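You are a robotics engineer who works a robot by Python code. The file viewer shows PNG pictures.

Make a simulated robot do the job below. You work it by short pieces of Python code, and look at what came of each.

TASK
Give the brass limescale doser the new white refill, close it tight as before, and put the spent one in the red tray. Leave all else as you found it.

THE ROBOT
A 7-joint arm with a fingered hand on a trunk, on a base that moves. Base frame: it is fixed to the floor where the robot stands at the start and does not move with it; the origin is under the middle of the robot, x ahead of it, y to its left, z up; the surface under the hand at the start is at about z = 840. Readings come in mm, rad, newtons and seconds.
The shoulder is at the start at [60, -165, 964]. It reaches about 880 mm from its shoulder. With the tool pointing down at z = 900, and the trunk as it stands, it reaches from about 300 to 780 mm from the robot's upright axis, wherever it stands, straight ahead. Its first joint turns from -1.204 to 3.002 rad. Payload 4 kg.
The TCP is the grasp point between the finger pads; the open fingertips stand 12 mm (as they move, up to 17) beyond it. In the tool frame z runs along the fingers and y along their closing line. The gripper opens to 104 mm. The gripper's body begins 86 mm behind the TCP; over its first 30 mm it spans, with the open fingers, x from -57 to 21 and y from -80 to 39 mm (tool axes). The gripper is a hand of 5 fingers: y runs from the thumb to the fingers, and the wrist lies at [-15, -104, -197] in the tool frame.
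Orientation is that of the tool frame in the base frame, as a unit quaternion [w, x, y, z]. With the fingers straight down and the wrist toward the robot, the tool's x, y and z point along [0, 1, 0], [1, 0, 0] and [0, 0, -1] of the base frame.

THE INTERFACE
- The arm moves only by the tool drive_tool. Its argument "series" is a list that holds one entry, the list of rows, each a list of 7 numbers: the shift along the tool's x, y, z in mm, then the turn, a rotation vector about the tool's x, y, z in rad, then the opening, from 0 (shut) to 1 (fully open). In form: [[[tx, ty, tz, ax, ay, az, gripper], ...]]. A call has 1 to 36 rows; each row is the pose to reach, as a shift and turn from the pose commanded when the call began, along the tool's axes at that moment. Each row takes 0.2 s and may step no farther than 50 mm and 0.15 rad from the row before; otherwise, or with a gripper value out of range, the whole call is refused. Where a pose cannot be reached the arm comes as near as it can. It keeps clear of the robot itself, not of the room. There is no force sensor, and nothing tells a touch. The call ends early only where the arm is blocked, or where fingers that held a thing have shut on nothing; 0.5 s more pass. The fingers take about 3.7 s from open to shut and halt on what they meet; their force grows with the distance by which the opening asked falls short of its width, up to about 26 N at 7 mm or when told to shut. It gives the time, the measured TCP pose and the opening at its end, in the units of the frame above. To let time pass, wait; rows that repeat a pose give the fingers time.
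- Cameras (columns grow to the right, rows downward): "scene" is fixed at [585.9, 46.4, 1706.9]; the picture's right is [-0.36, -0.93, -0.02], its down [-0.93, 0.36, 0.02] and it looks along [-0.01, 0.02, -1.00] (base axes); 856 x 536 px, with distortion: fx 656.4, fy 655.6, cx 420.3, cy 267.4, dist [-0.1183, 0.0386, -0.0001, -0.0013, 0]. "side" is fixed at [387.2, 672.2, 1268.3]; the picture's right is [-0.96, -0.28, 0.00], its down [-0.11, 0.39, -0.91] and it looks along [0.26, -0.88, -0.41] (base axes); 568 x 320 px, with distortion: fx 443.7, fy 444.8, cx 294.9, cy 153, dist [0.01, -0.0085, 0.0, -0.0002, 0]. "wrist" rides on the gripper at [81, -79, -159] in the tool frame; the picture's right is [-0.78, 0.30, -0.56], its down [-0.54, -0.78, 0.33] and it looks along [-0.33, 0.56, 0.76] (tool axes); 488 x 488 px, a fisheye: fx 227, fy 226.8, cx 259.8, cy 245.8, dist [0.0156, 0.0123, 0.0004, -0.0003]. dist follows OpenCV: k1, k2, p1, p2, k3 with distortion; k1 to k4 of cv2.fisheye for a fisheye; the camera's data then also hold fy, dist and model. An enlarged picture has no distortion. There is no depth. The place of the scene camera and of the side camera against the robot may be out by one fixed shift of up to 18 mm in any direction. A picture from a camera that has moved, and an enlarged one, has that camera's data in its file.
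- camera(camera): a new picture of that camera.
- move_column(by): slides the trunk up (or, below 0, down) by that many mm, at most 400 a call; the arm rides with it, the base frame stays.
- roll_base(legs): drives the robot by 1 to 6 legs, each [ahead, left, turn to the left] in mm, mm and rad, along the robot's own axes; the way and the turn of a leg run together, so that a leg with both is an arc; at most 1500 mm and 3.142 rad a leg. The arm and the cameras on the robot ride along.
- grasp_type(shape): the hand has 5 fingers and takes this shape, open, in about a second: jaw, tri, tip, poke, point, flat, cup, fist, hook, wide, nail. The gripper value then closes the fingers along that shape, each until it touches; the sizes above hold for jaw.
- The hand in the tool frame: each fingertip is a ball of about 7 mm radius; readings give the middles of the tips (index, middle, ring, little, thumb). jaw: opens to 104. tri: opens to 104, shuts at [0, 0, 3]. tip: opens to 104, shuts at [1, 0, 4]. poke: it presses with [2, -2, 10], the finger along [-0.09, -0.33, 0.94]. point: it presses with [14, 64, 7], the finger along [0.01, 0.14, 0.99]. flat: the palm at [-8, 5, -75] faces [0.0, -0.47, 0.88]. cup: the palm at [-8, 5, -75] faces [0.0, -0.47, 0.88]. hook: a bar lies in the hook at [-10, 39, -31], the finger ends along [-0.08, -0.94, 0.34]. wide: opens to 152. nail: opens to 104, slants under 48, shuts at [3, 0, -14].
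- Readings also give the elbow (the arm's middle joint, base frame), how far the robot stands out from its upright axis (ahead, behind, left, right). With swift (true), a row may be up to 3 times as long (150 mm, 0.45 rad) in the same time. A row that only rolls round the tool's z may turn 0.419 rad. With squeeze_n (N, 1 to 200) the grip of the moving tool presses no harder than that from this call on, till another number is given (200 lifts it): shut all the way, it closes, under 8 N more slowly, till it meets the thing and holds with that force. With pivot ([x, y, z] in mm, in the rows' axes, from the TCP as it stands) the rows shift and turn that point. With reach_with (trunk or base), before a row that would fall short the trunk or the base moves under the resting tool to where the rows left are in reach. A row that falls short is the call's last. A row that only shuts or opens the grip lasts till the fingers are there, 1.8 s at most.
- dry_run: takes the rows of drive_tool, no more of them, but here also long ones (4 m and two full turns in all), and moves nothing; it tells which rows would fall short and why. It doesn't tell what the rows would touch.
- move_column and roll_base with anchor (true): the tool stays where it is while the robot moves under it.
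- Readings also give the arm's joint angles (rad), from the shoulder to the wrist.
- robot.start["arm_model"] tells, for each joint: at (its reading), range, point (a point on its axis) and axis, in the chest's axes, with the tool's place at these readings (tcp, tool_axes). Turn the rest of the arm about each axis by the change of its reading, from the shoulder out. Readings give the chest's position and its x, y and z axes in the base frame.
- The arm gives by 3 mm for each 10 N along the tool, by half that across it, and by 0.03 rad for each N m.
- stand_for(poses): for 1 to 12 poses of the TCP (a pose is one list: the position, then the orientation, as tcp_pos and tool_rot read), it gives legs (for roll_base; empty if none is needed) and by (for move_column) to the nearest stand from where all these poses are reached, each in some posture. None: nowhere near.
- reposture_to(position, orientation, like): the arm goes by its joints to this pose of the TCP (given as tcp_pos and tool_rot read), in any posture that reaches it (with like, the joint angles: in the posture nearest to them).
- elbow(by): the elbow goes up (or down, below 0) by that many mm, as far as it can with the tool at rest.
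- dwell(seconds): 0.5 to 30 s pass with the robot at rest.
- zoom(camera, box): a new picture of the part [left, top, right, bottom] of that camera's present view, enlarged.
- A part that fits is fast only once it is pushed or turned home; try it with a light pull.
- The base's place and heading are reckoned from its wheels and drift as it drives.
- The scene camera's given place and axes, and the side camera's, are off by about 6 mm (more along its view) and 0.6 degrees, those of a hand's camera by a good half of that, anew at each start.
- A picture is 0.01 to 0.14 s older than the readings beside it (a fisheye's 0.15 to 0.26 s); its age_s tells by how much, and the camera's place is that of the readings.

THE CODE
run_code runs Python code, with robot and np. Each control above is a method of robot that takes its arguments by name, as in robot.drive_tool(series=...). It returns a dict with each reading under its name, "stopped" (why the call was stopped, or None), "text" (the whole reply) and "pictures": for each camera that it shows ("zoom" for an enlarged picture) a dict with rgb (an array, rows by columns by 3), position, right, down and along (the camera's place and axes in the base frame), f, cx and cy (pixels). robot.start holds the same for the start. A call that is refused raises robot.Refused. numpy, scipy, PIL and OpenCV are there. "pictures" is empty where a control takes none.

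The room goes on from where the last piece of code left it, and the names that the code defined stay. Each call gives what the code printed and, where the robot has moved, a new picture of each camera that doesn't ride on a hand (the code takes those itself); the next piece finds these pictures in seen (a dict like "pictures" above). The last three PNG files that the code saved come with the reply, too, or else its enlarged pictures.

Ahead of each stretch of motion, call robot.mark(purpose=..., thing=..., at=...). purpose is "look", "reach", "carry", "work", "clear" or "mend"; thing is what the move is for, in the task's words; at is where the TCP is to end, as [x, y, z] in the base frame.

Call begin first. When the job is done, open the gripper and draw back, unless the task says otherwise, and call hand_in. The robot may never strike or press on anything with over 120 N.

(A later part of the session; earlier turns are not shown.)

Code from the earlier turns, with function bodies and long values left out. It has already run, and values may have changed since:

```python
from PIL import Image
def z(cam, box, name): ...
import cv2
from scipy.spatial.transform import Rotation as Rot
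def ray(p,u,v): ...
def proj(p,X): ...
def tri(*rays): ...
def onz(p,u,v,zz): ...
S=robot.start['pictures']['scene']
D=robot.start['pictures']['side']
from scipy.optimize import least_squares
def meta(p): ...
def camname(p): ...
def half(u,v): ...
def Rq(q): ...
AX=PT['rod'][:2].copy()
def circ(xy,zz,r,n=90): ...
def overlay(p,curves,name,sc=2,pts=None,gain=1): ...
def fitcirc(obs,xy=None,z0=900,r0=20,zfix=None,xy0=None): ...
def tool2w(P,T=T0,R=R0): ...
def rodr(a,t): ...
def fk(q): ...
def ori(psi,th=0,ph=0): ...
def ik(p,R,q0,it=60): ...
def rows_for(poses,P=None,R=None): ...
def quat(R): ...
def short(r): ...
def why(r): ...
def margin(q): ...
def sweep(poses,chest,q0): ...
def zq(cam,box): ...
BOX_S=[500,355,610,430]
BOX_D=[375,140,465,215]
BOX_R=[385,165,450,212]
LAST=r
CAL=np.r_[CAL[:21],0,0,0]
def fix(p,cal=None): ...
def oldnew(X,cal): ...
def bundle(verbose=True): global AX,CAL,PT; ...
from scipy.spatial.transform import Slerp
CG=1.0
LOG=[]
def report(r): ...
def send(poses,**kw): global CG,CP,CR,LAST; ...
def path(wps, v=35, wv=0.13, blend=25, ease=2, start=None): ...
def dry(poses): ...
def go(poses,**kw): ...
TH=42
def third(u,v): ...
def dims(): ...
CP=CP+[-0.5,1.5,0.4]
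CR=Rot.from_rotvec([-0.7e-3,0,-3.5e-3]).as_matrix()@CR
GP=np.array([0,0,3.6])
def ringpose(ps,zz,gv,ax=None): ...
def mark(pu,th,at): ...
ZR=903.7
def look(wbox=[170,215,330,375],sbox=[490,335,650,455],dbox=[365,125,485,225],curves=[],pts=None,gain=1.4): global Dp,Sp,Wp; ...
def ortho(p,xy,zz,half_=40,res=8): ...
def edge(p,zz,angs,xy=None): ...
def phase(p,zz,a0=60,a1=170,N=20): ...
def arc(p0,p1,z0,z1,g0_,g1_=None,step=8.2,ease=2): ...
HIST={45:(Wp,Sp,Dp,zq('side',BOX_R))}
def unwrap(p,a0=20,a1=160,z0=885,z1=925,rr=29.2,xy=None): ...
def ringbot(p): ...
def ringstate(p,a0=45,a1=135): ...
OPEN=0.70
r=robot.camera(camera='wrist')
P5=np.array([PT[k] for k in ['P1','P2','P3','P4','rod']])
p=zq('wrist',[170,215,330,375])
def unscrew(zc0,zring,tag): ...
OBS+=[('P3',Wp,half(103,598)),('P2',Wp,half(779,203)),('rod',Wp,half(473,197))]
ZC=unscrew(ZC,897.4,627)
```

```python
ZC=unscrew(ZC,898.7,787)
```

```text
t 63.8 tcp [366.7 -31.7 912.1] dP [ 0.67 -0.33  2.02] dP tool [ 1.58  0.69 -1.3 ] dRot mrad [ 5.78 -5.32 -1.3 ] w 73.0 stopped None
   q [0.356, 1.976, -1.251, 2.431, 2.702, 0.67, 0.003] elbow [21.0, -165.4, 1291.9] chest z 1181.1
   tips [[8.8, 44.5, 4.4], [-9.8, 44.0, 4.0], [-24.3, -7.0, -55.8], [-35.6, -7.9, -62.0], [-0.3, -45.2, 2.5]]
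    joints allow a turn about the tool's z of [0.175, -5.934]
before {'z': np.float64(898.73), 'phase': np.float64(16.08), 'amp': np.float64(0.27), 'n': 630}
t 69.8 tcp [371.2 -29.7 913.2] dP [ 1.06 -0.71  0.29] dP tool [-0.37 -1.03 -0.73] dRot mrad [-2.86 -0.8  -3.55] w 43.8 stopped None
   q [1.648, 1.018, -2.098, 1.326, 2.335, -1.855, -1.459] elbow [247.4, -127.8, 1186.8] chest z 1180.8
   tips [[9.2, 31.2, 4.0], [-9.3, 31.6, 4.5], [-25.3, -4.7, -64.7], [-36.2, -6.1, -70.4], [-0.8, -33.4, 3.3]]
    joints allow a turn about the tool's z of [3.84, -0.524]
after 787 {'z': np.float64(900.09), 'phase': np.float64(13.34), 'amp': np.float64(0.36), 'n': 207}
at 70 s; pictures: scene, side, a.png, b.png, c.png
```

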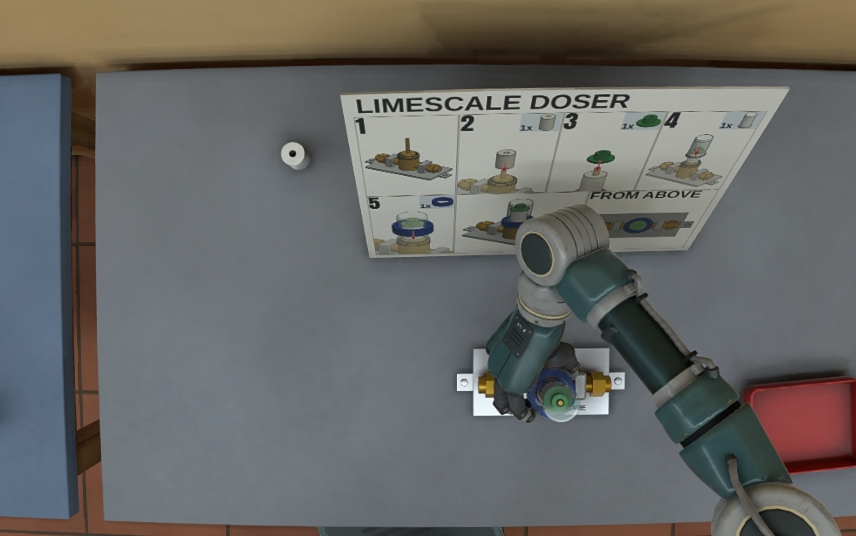

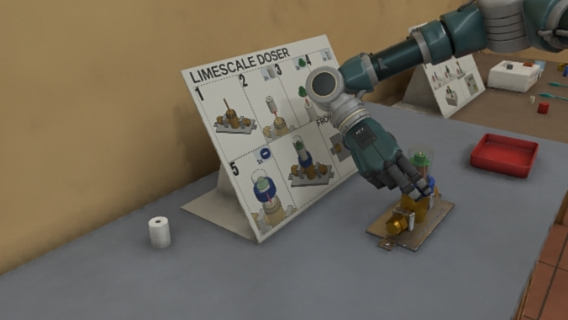

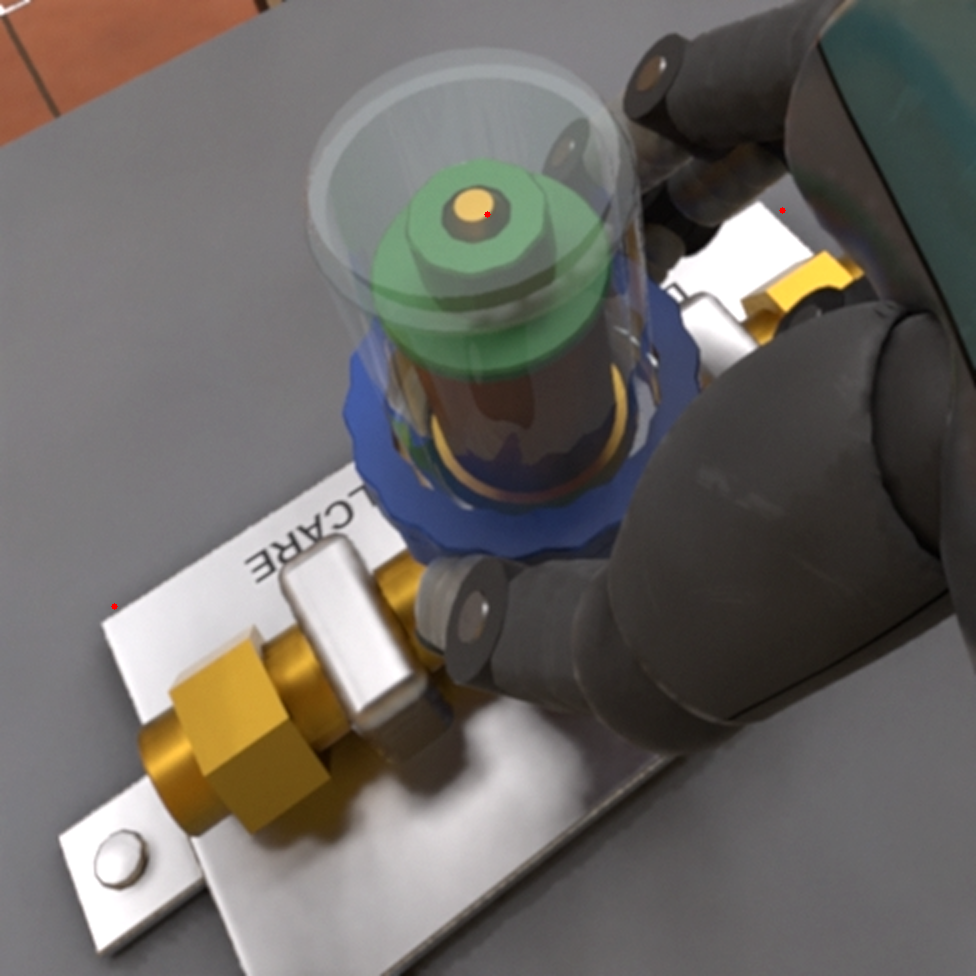

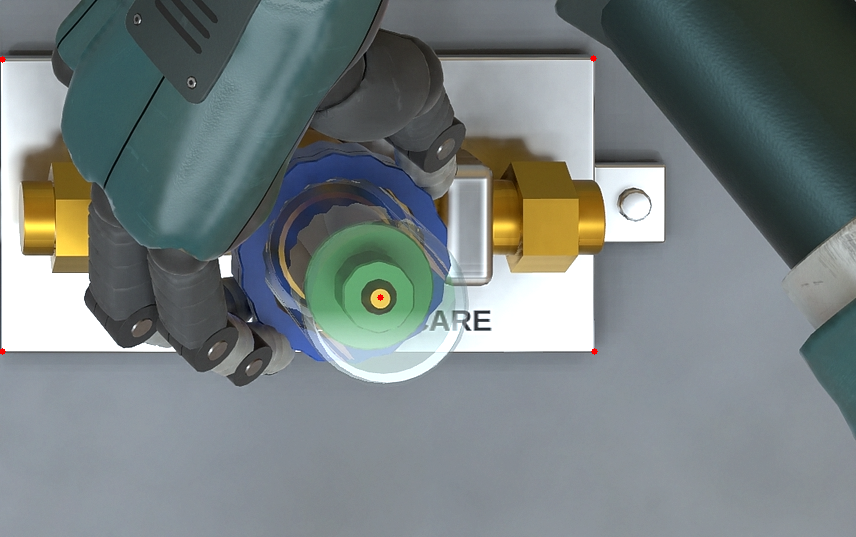

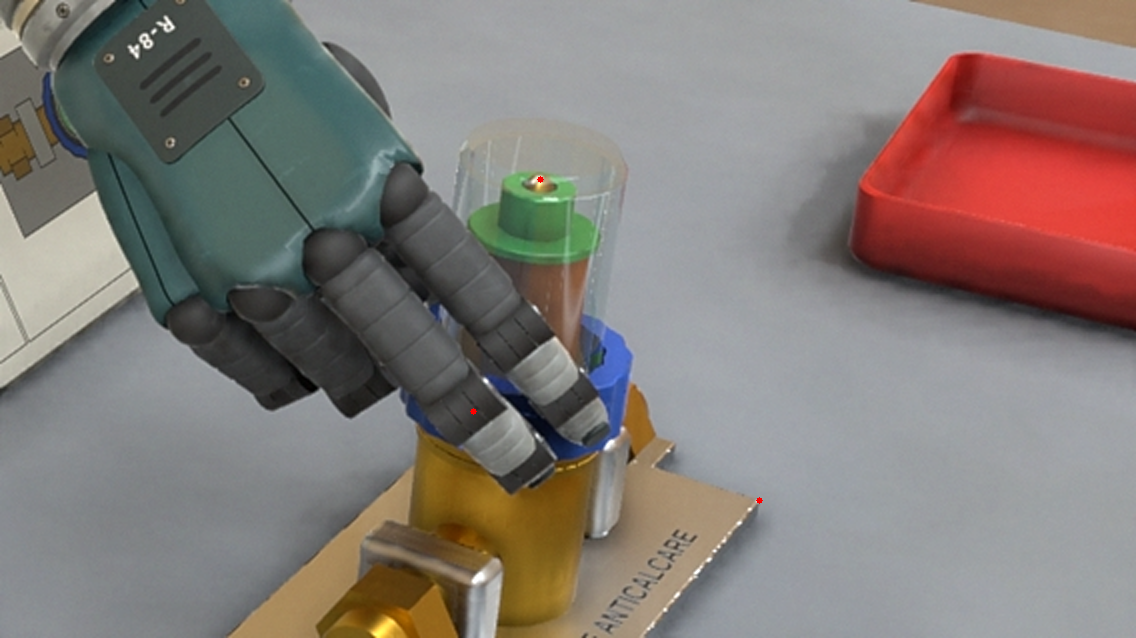

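```python
def unscrew(zc0,zring,tag):
    global PRE
    zg=zring+8.7
    B_=arc(110,-50,zc0,zg,OPEN)
    mark('reach','blue ring of the limescale doser',B_[-1][0])
    go([(CP,CR,OPEN)]+B_)
    PRE=zq('side',BOX_R);print('before',ringstate(PRE))
    A_=arc(-50,110,zg,zg+1.33+2,0.3,ease=3)
    mark('work','blue ring of the limescale doser',A_[-1][0])
    go([(CP,CR,0.3)]+A_)
    look(pts=P5)
    HIST[tag]=(Wp,Sp,Dp,zq('side',BOX_R),PRE);print('after',tag,ringstate(HIST[tag][3]))
    overlay(PRE,[],'a.png',2,gain=1.6)
    return zg+1.33+2
ZC=unscrew(ZC,900.05,947)
```

```text
t 76.1 tcp [366.5 -31.5 912. ] dP [ 0.47 -0.13  0.57] dP tool [ 0.59  0.41 -0.24] dRot mrad [ 4.9  -1.66  3.37] w 73.5 stopped None
   q [0.321, 1.983, -1.223, 2.428, 2.693, 0.665, 0.023] elbow [23.1, -164.7, 1293.4] chest z 1181.4
   tips [[9.2, 44.0, 3.7], [-7.9, 43.5, 4.1], [-24.5, -7.0, -54.8], [-36.4, -7.6, -62.3], [-0.4, -45.4, 2.7]]
    joints allow a turn about the tool's z of [0.175, -5.934]
before {'z': np.float64(899.99), 'phase': np.float64(15.45), 'amp': np.float64(0.25), 'n': 630}
t 82.3 tcp [370.3 -31.  913.6] dP [ 0.16 -2.01 -1.16] dP tool [-0.38 -1.94  1.21] dRot mrad [-0.87  0.28  2.29] w 43.4 stopped None
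   q [1.625, 1.023, -2.056, 1.326, 2.321, -1.873, -1.449] elbow [247.7, -128.4, 1179.2] chest z 1179.9
   tips [[8.1, 31.8, 4.8], [-8.8, 31.4, 3.7], [-25.4, -5.4, -65.5], [-37.2, -5.4, -71.4], [-0.6, -33.2, 2.6]]
    joints allow a turn about the tool's z of [3.84, -0.524]
after 947 {'z': np.float64(901.54), 'phase': np.float64(15.22), 'amp': np.float64(0.44), 'n': 237}
at 82 s; pictures: scene, side, b.png, c.png, a.png
```

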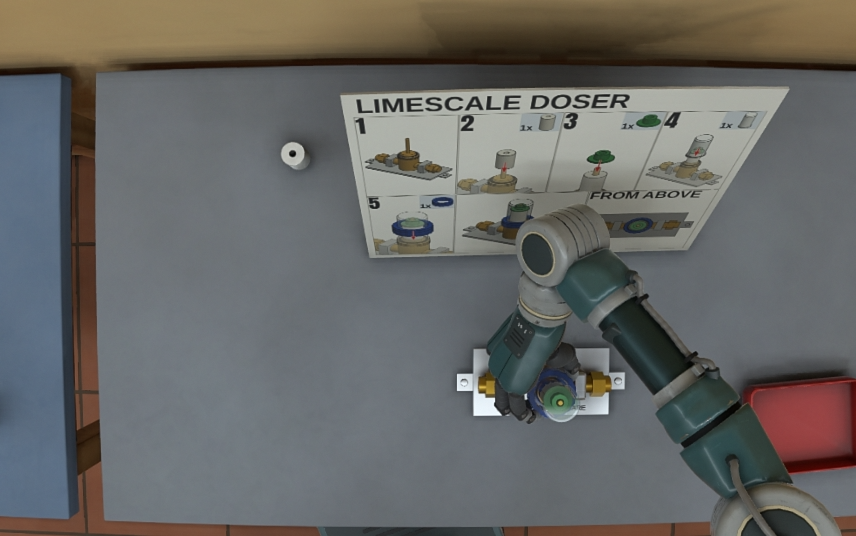

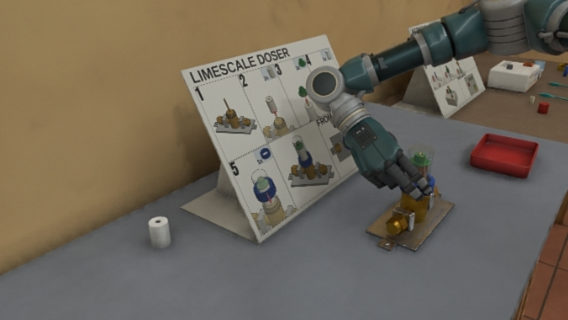

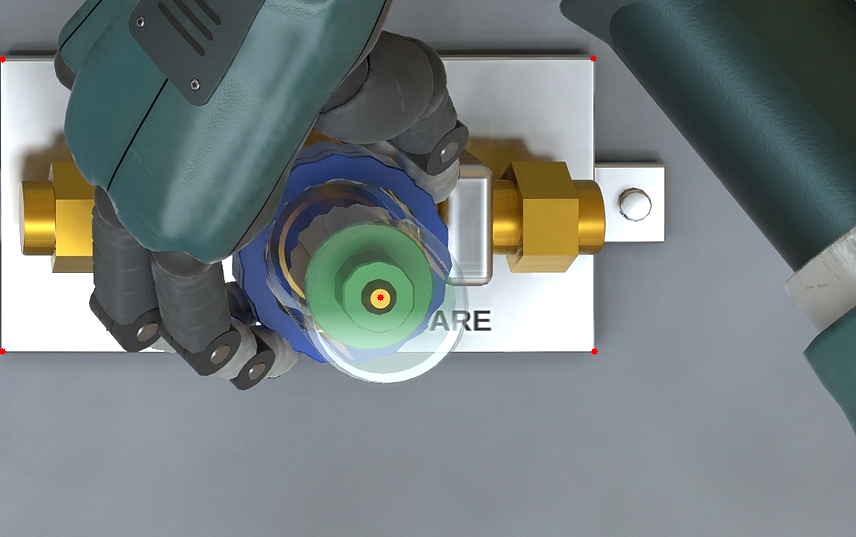

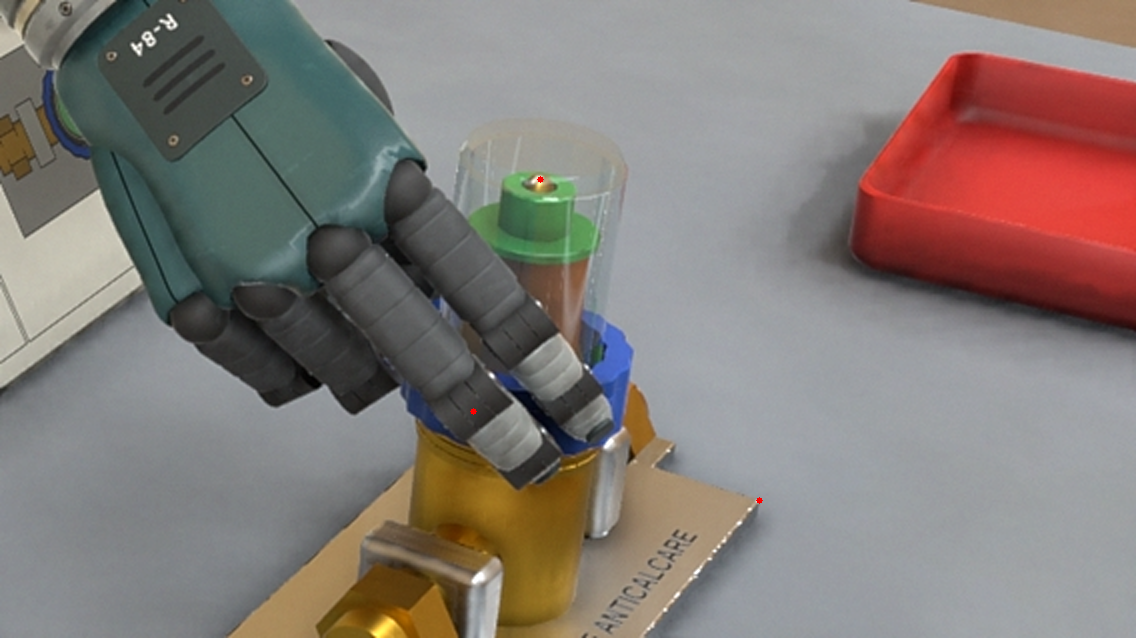

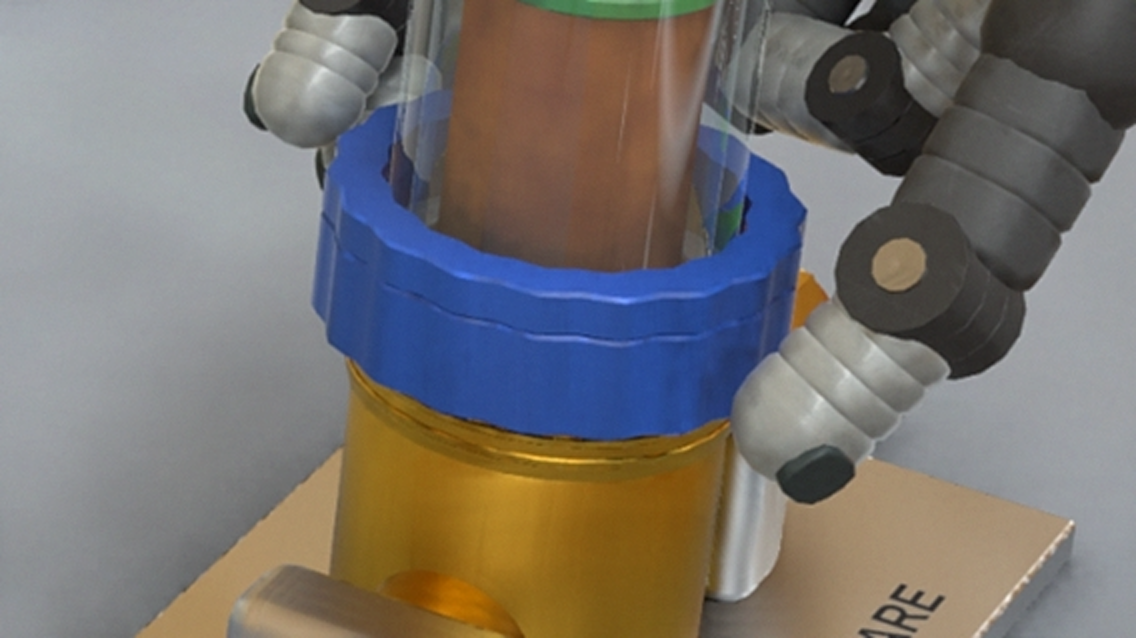

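```python
ZC=unscrew(ZC,901.35,1107)
```

```text
t 88.4 tcp [366.1 -31.8 914.1] dP [ 0.07 -0.43  1.37] dP tool [ 0.75  0.38 -1.17] dRot mrad [ 0.28 -5.33  1.11] w 74.4 stopped None
   q [0.335, 1.986, -1.23, 2.433, 2.7, 0.668, 0.016] elbow [22.0, -166.2, 1294.7] chest z 1179.7
   tips [[8.7, 44.1, 4.6], [-9.2, 44.0, 3.9], [-25.2, -6.7, -55.2], [-36.5, -9.6, -62.2], [-0.5, -45.4, 2.9]]
    joints allow a turn about the tool's z of [0.175, -5.934]
before {'z': np.float64(901.4), 'phase': np.float64(15.85), 'amp': np.float64(0.31), 'n': 630}
t 95.2 tcp [370.5 -29.4 918. ] dP [ 0.36 -0.41  1.94] dP tool [ 1.15 -0.51 -1.58] dRot mrad [ 2.78 -5.49  3.47] w 44.1 stopped None
   q [1.639, 1.026, -2.066, 1.332, 2.325, -1.871, -1.454] elbow [248.2, -130.1, 1179.1] chest z 1180.7
   tips [[8.4, 31.6, 4.0], [-8.3, 32.5, 4.1], [-24.8, -4.1, -66.2], [-36.9, -4.7, -71.1], [0.0, -33.4, 3.5]]
    joints allow a turn about the tool's z of [3.84, -0.524]
after 1107 {'z': np.float64(905.34), 'phase': np.float64(19.56), 'amp': np.float64(0.34), 'n': 262}
at 95 s; pictures: scene, side, b.png, c.png, a.png
```

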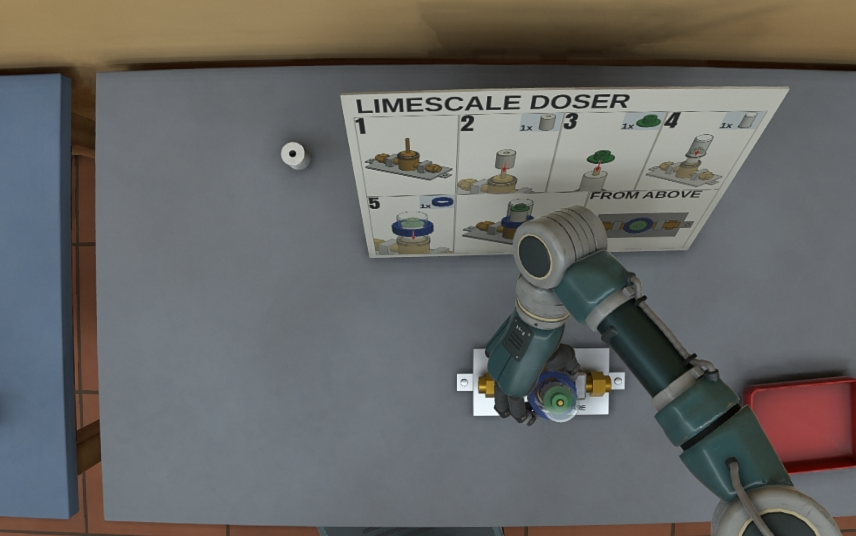

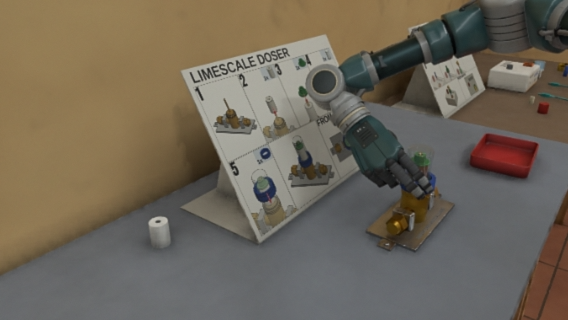

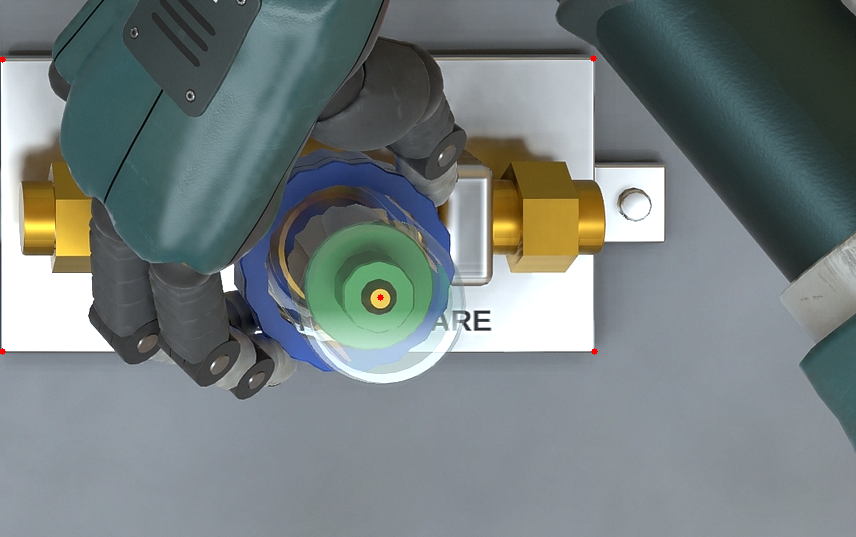

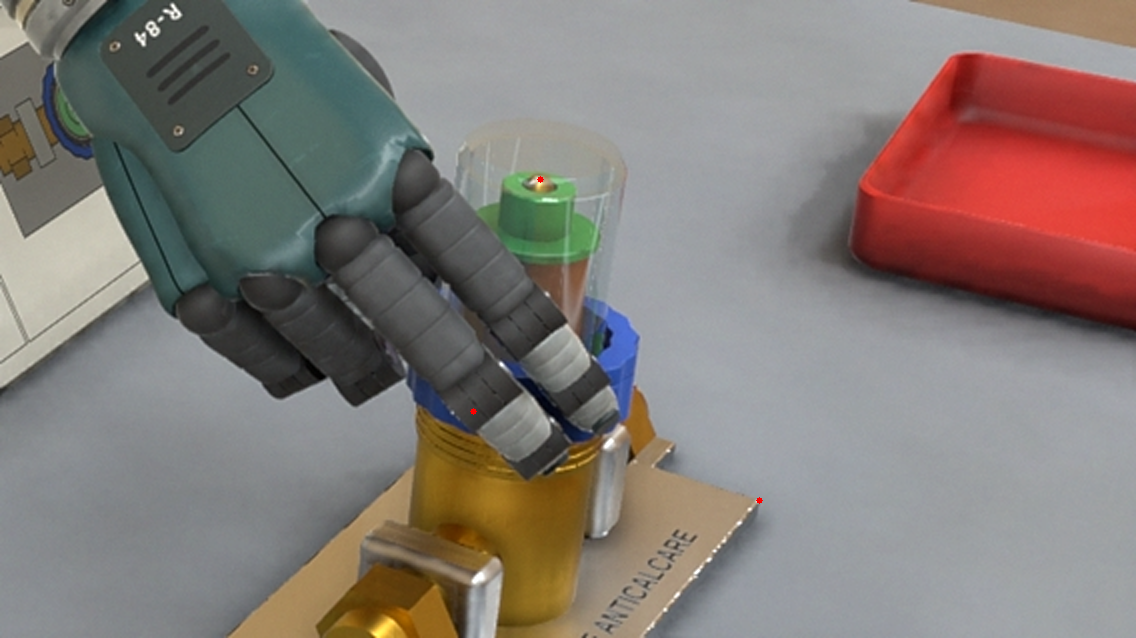

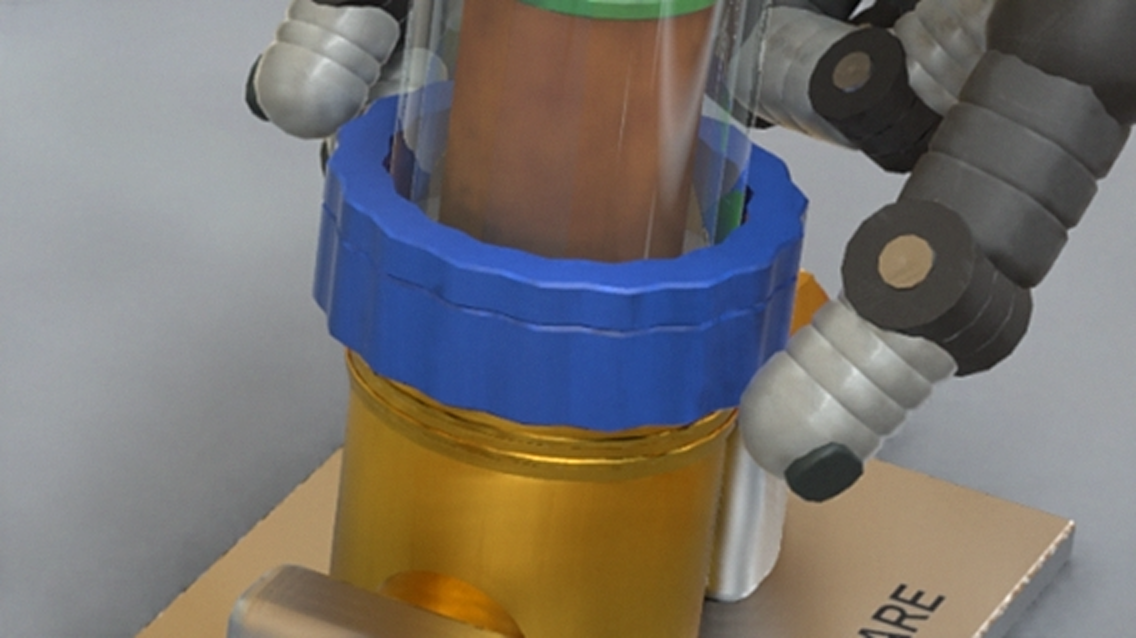

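```python
AX0=AX.copy();CAL0=CAL.copy();PT0=dict(PT)
def isblue(v): return (v[...,2]-v[...,0])/(v.sum(-1)+30)
def ringcentre(p,zz,xy,angs,rr=29.05):
    rs=np.arange(25.5,34,0.05);E=[]
    for t in np.radians(angs):
        X=np.c_[xy[0]+rs*np.cos(t),xy[1]+rs*np.sin(t),np.full(len(rs),zz)]
        uv=proj(fix(p),X).astype(np.float32)
        v=cv2.remap(p['rgb'].astype(np.float32),uv[None,:,0].copy(),uv[None,:,1].copy(),cv2.INTER_LINEAR)[0]
        bl=isblue(v)>0.12
        if bl[:10].all() and not bl[-1]: E.append(X[np.argmin(bl),:2])
    E=np.array(E)
    s=least_squares(lambda x:np.linalg.norm(E-x,axis=1)-rr,xy,loss='cauchy',f_scale=0.5)
    return s.x,len(E)
for tag,zb in [(627,898.73),(787,900.0),(947,901.4),(1107,905.3)]:
    p=HIST[tag][1]
    print(tag,'top edge',ringcentre(p,zb+19.5,AX,np.r_[125:150,245:275]),'bottom edge',ringcentre(p,zb,AX,np.r_[-35:15]))
W_,S_,D_,_=HIST[45]
Tq,Rq_,_=ringpose(5,ZR+1.7,0)
for nm,sv,dv,wv_ in [('thenar',(592,328),(652,110),(770,510)),('mcp',(560,362),(682,203),(670,655))]:
    X,e=tri(ray(fix(S_),*sv),ray(fix(D_),*half(*dv)),ray(fix(W_),*half(*wv_)));Xt=Rq_.T@(X-Tq)-GP;print(nm,Xt,e)
    for th in (42,36,33,30):
        t=np.radians(th);hh=Xt[0]*np.cos(t)+Xt[2]*np.sin(t);print('  ',th,'up',round(Xt[0]*np.sin(t)-Xt[2]*np.cos(t),1),'radial',round(np.hypot(hh,Xt[1]),1))
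overlay(HIST[1107][0],[],'a.png',2,gain=1.3)
p=zq('scene',BOX_S)
overlay(p,[circ(AX,924.8,29.3),circ(AX,976.3,21.3)],'b.png',2,gain=1.3)
print(np.array([l[2]-l[0] for l in LOG]))
```

```text
Traceback (most recent call last):
  File "code29", line 16, in <module>
    print(tag,'top edge',ringcentre(p,zb+19.5,AX,np.r_[125:150,245:275]),'bottom edge',ringcentre(p,zb,AX,np.r_[-35:15]))
                                                                                       ~~~~~~~~~~^^^^^^^^^^^^^^^^^^^^^^^
  File "code29", line 12, in ringcentre
    s=least_squares(lambda x:np.linalg.norm(E-x,axis=1)-rr,xy,loss='cauchy',f_scale=0.5)
  File "code29", line 12, in <lambda>
    s=least_squares(lambda x:np.linalg.norm(E-x,axis=1)-rr,xy,loss='cauchy',f_scale=0.5)
                                            ~^~
ValueError: operands could not be broadcast together with shapes (0,) (2,)
at 95 s; pictures: none, as the robot has not moved
```

```python
W_,S_,D_,_=HIST[45]
Tq,Rq_,_=ringpose(5,ZR+1.7,0)
for nm,sv,dv,wv_ in [('thenar',(592,328),(652,110),(770,510)),('mcp',(560,362),(682,203),(670,655))]:
    X,e=tri(ray(fix(S_),*sv),ray(fix(D_),*half(*dv)),ray(fix(W_),*half(*wv_)));Xt=Rq_.T@(X-Tq)-GP;print(nm,Xt,e)
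    for th in (42,36,33,30):
        t=np.radians(th);hh=Xt[0]*np.cos(t)+Xt[2]*np.sin(t);print('  ',th,'up',round(Xt[0]*np.sin(t)-Xt[2]*np.cos(t),1),'radial',round(np.hypot(hh,Xt[1]),1))
overlay(HIST[1107][0],[],'a.png',2,gain=1.3)
def orthoview(p,xy,zz,rads,half_=36,res=10,gain=1.6):
    im=np.clip(ortho(p,xy,zz,half_,res)*gain,0,255).astype(np.uint8);n=im.shape[0]
    for r_ in rads:
        for t in np.linspace(0,2*np.pi,120): cv2.circle(im,(int(round(n/2-.5+r_*res*np.cos(t))),int(round(n/2-.5+r_*res*np.sin(t)))),1,(255,255,0),-1)
    return im
Image.fromarray(np.hstack([orthoview(HIST[947][1],AX,920.9,[29.5]),orthoview(HIST[1107][1],AX,924.8,[29.5])])).save('b.png')
print(np.array([l[2]-l[0] for l in LOG]))
```

```text
thenar [  9.81 -31.88 -78.9 ] [1.066070037136612, 0.7369164111609111, 0.8282183509643289]
   42 up 65.2 radial 55.6
   36 up 69.6 radial 49.9
   33 up 71.5 radial 47.2
   30 up 73.2 radial 44.4
mcp [  0.98 -42.69 -56.37] [0.15427832755751775, 0.6061493046324831, 0.504825956739366]
   42 up 42.5 radial 56.5
   36 up 46.2 radial 53.6
   33 up 47.8 radial 52.1
   30 up 49.3 radial 50.7
[[ 1.38 -0.54  2.02]
 [ 1.92 -1.08  1.72]
 [ 0.86 -0.71  2.02]
 [-0.13  0.17  0.72]
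 [ 0.76  0.29  0.79]
 [-1.83 -0.93  0.97]
 [-0.74 -0.11  0.04]
 [-0.13 -0.93  1.92]
 [ 0.46 -1.11 -0.41]
 [ 0.67 -0.33  2.02]
 [ 1.06 -0.71  0.29]
 [ 0.47 -0.13  0.57]
 [ 0.16 -2.01 -1.16]
 [ 0.07 -0.43  1.37]
 [ 0.36 -0.41  1.94]]
at 95 s; pictures: a.png, b.png
```

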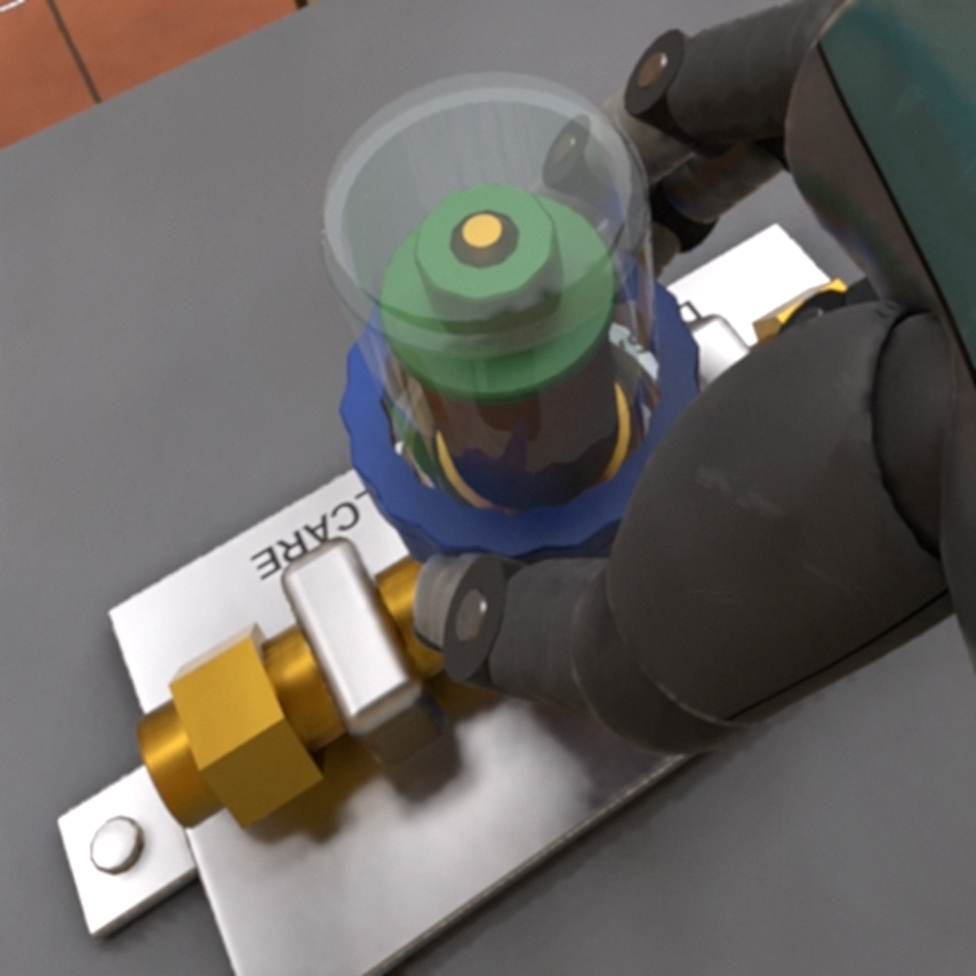

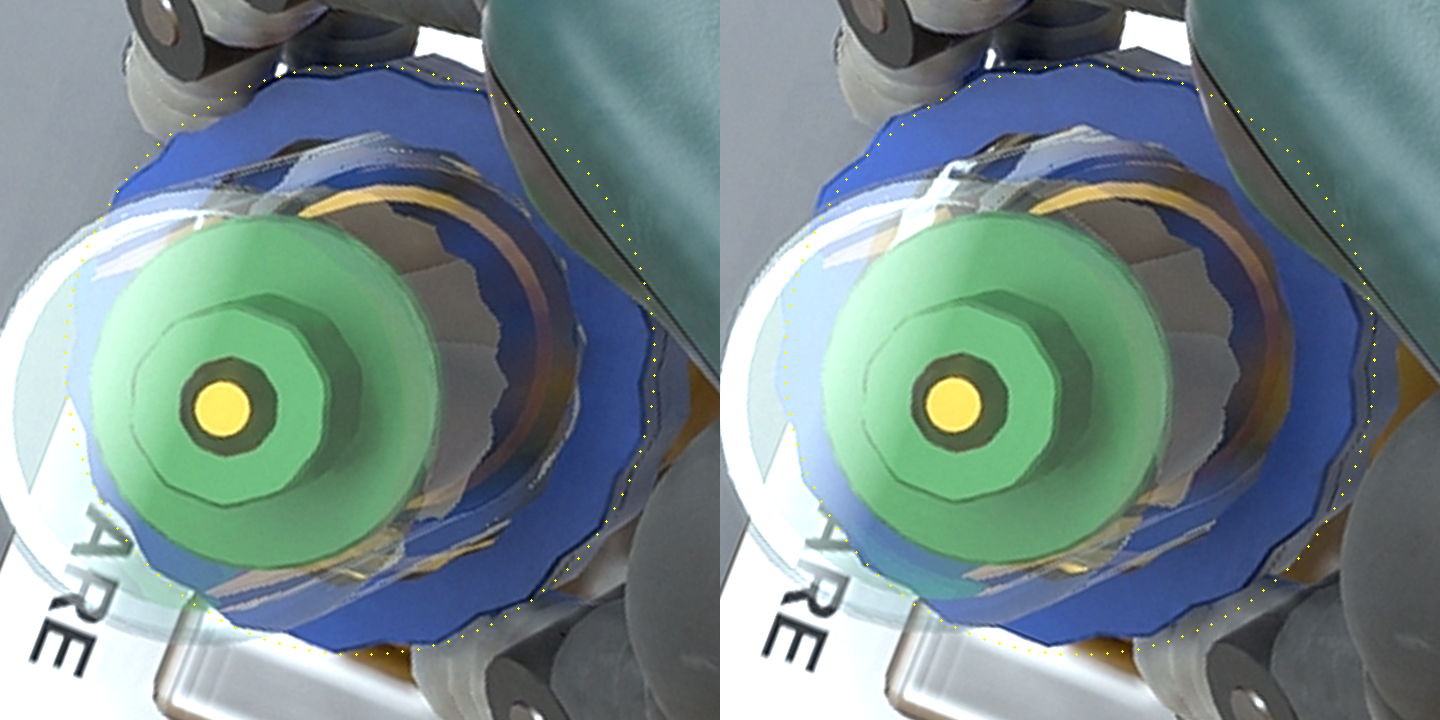

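```python
CP=CP+[0.3,-0.6,1.3];LOG.clear()
p0=CP+[0.9,-0.7,0]
def cupz(p):
    im=p['rgb'].astype(float);return im
D0=zq('side',BOX_D)
mark('carry','blue ring of the limescale doser',p0+[0,0,84])
L_=path([(p0+[0,0,4],CR,0.3),(p0+[0,0,34],CR,0.3)],v=7,blend=2,ease=1)
r=go(L_)
look(pts=P5)
```

```text
t 96.6 tcp [370.  -29.8 951.4] dP [-1.34  0.49  0.04] dP tool [0.84 0.92 0.69] dRot mrad [ 3.48 -5.37  5.31] w 44.1 stopped None
   q [1.717, 1.045, -2.072, 1.365, 2.351, -1.922, -1.408] elbow [237.5, -132.6, 1198.2] chest z 1180.5
   tips [[8.4, 31.6, 4.0], [-8.3, 32.5, 4.1], [-24.8, -4.1, -66.2], [-36.9, -4.7, -71.1], [0.0, -33.4, 3.5]]
    joints allow a turn about the tool's z of [3.665, -0.349]
at 97 s; pictures: scene, side, a.png, b.png, c.png
```

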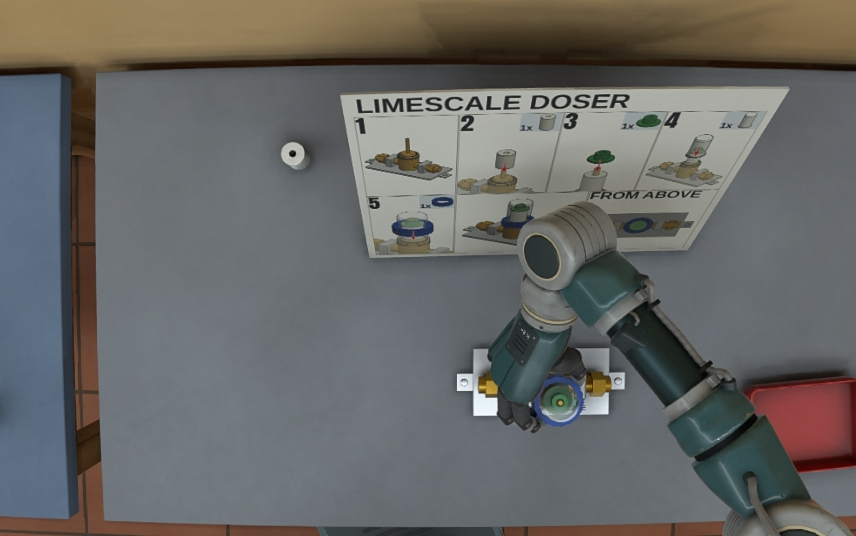

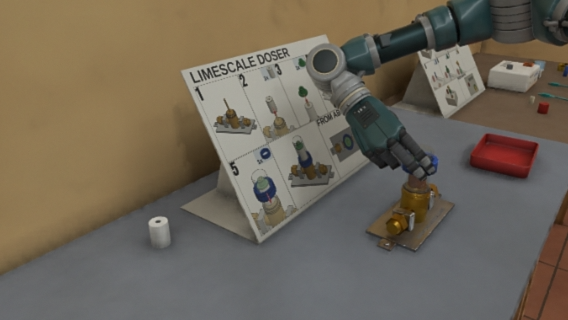

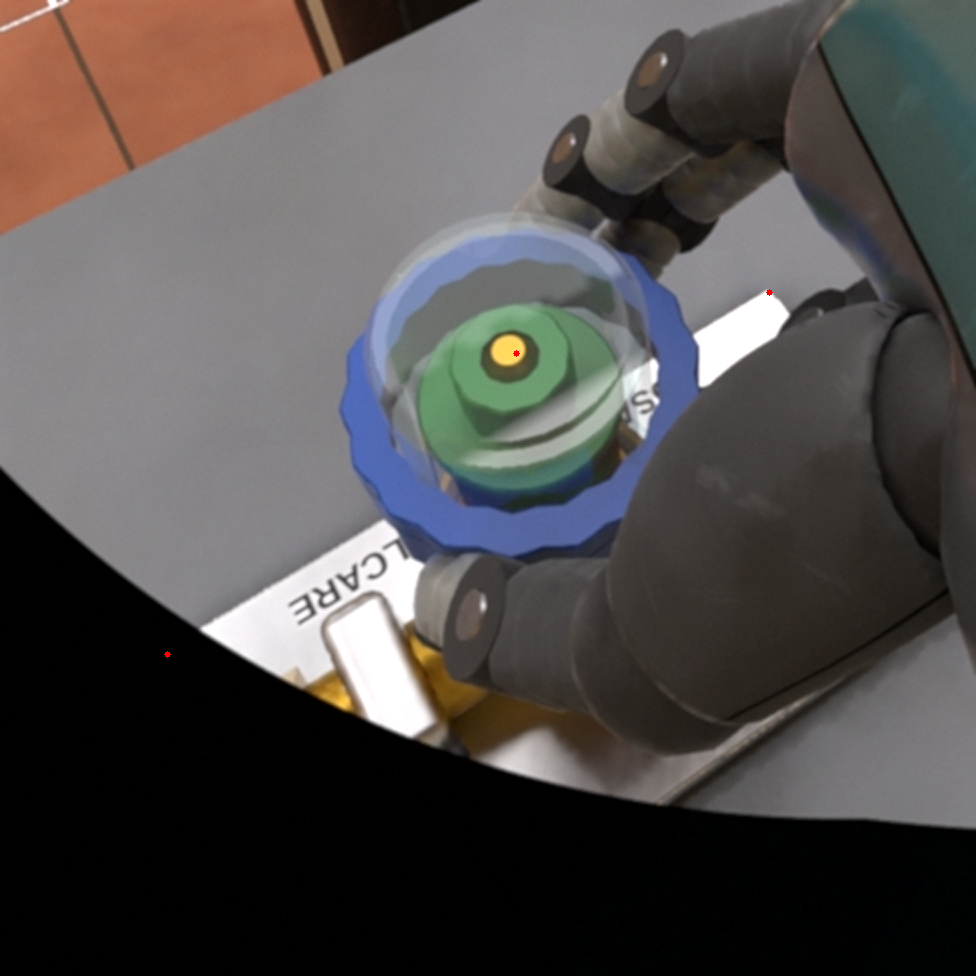

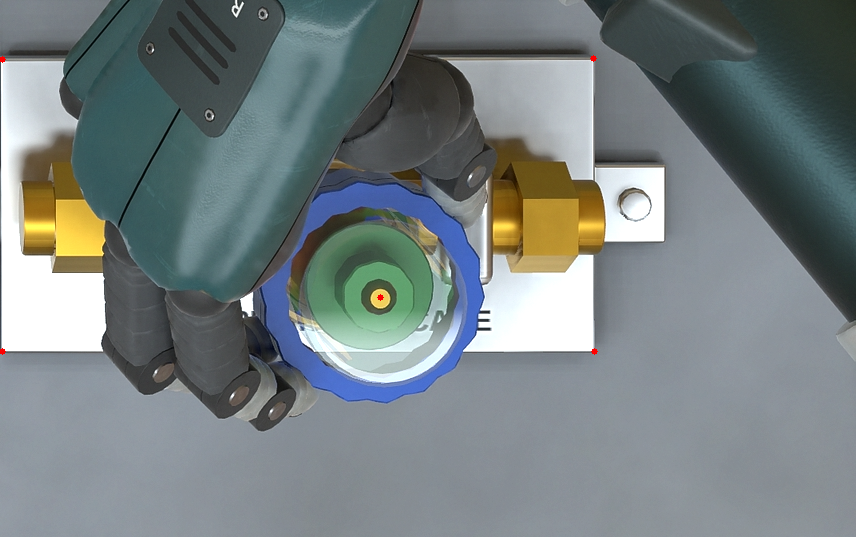

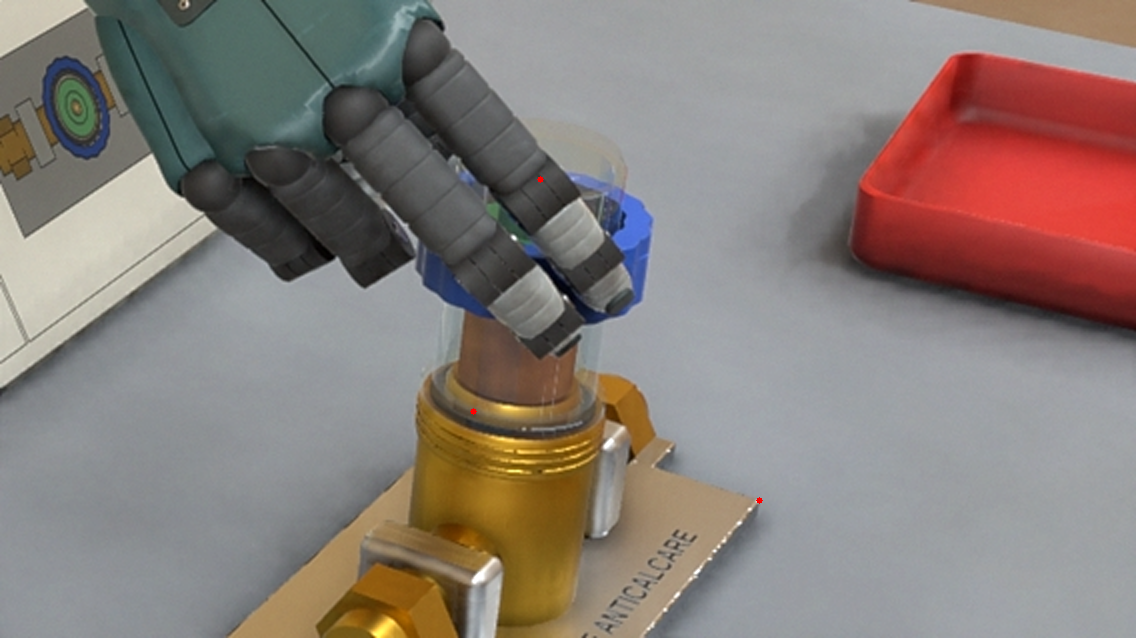

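```python
OBS+=[('P2',Wp,half(767,290)),('rod',Wp,half(508,350))]
def join(*segs):
    # segs: (waypoints, speed); one flowing run with per-segment speed
    W=[(CP,CR,CG)];V=[]
    for w_,v_ in segs: W.append((np.array(w_[0],float),w_[1],w_[2]));V.append(v_)
    L=[max(np.linalg.norm(B[0]-A[0])/v_,np.linalg.norm(Rot.from_matrix(A[1].T@B[1]).as_rotvec())/0.13,1e-2) for A,B,v_ in zip(W,W[1:],V)]
    s=np.r_[0,np.cumsum(L)];ease=2;n=int(np.ceil(s[-1]+ease))
    vel=np.minimum(1,np.minimum(np.arange(1,n+1),np.arange(n,0,-1))/(ease+1));ts=np.cumsum(vel)/vel.sum()*s[-1]
    PP=np.array([x[0] for x in W]);sl=Slerp(s,Rot.from_matrix([x[1] for x in W]));out=[]
    for t in ts:
        t=min(t,s[-1]);hb=min(1.3,t,s[-1]-t);tt=np.clip(np.linspace(t-hb,t+hb,11),0,s[-1])
        out.append((np.array([np.interp(tt,s,PP[:,i]).mean() for i in range(3)]),sl(tt).mean().as_matrix(),float(np.interp(t,s,[x[2] for x in W]))))
    return out
RP=np.array([450,290.])
Rp=ori(15,TH);hax=np.cross(Rp[:,1],[0,0,1]);Rp=Rot.from_rotvec(hax*np.radians(4)).as_matrix()@Rp;print(Rp[:,1])
Pp=np.r_[RP,840+9.2+2.1]-Rp@GP
L_=join(((CP+[0,0,26],CR,.3),9),((CP+[0,0,65],CR,.3),20),(([420,170,1005],ori(45,TH),.3),35),((Pp+[0,0,60],Rp,.3),35),((Pp+[0,0,8],Rp,.3),20))
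mark('carry','blue ring of the limescale doser',Pp)
r=go(L_)
def boxat(cam,X,hw,hh=None):
    u,v=proj(fix(S if cam=='scene' else D),X)[0];hh=hh or hw*0.6
    Wd,Hd=(856,536) if cam=='scene' else (568,320)
    return [int(max(0,u-hw)),int(max(0,v-hh)),int(min(Wd,u+hw)),int(min(Hd,v+hh))]
def lookat(X,curves=[],pts=None,hw=70,**k): look(sbox=boxat('scene',X,hw),dbox=boxat('side',X,hw),curves=curves,pts=pts,**k)
lookat(CP,[circ(RP,840,29.3)])
```

```text
[0.96 0.26 0.07]
t 101.7 tcp [448.  287.7 861.7] dP [-2.44  0.08 -0.27] dP tool [ 0.45 -2.35  0.55] dRot mrad [ 1.47 -0.73  4.67] w 44.1 stopped None
   q [1.766, 0.852, -2.491, 2.082, 2.405, 0.288, -0.026] elbow [287.1, -97.1, 1208.7] chest z 1181.1
   tips [[9.8, 31.9, 3.5], [-9.7, 31.7, 4.3], [-24.8, -4.1, -66.2], [-36.9, -4.7, -71.1], [0.0, -33.4, 3.5]]
    joints allow a turn about the tool's z of [0.175, -0.175]
at 102 s; pictures: scene, side, a.png, b.png, c.png
```

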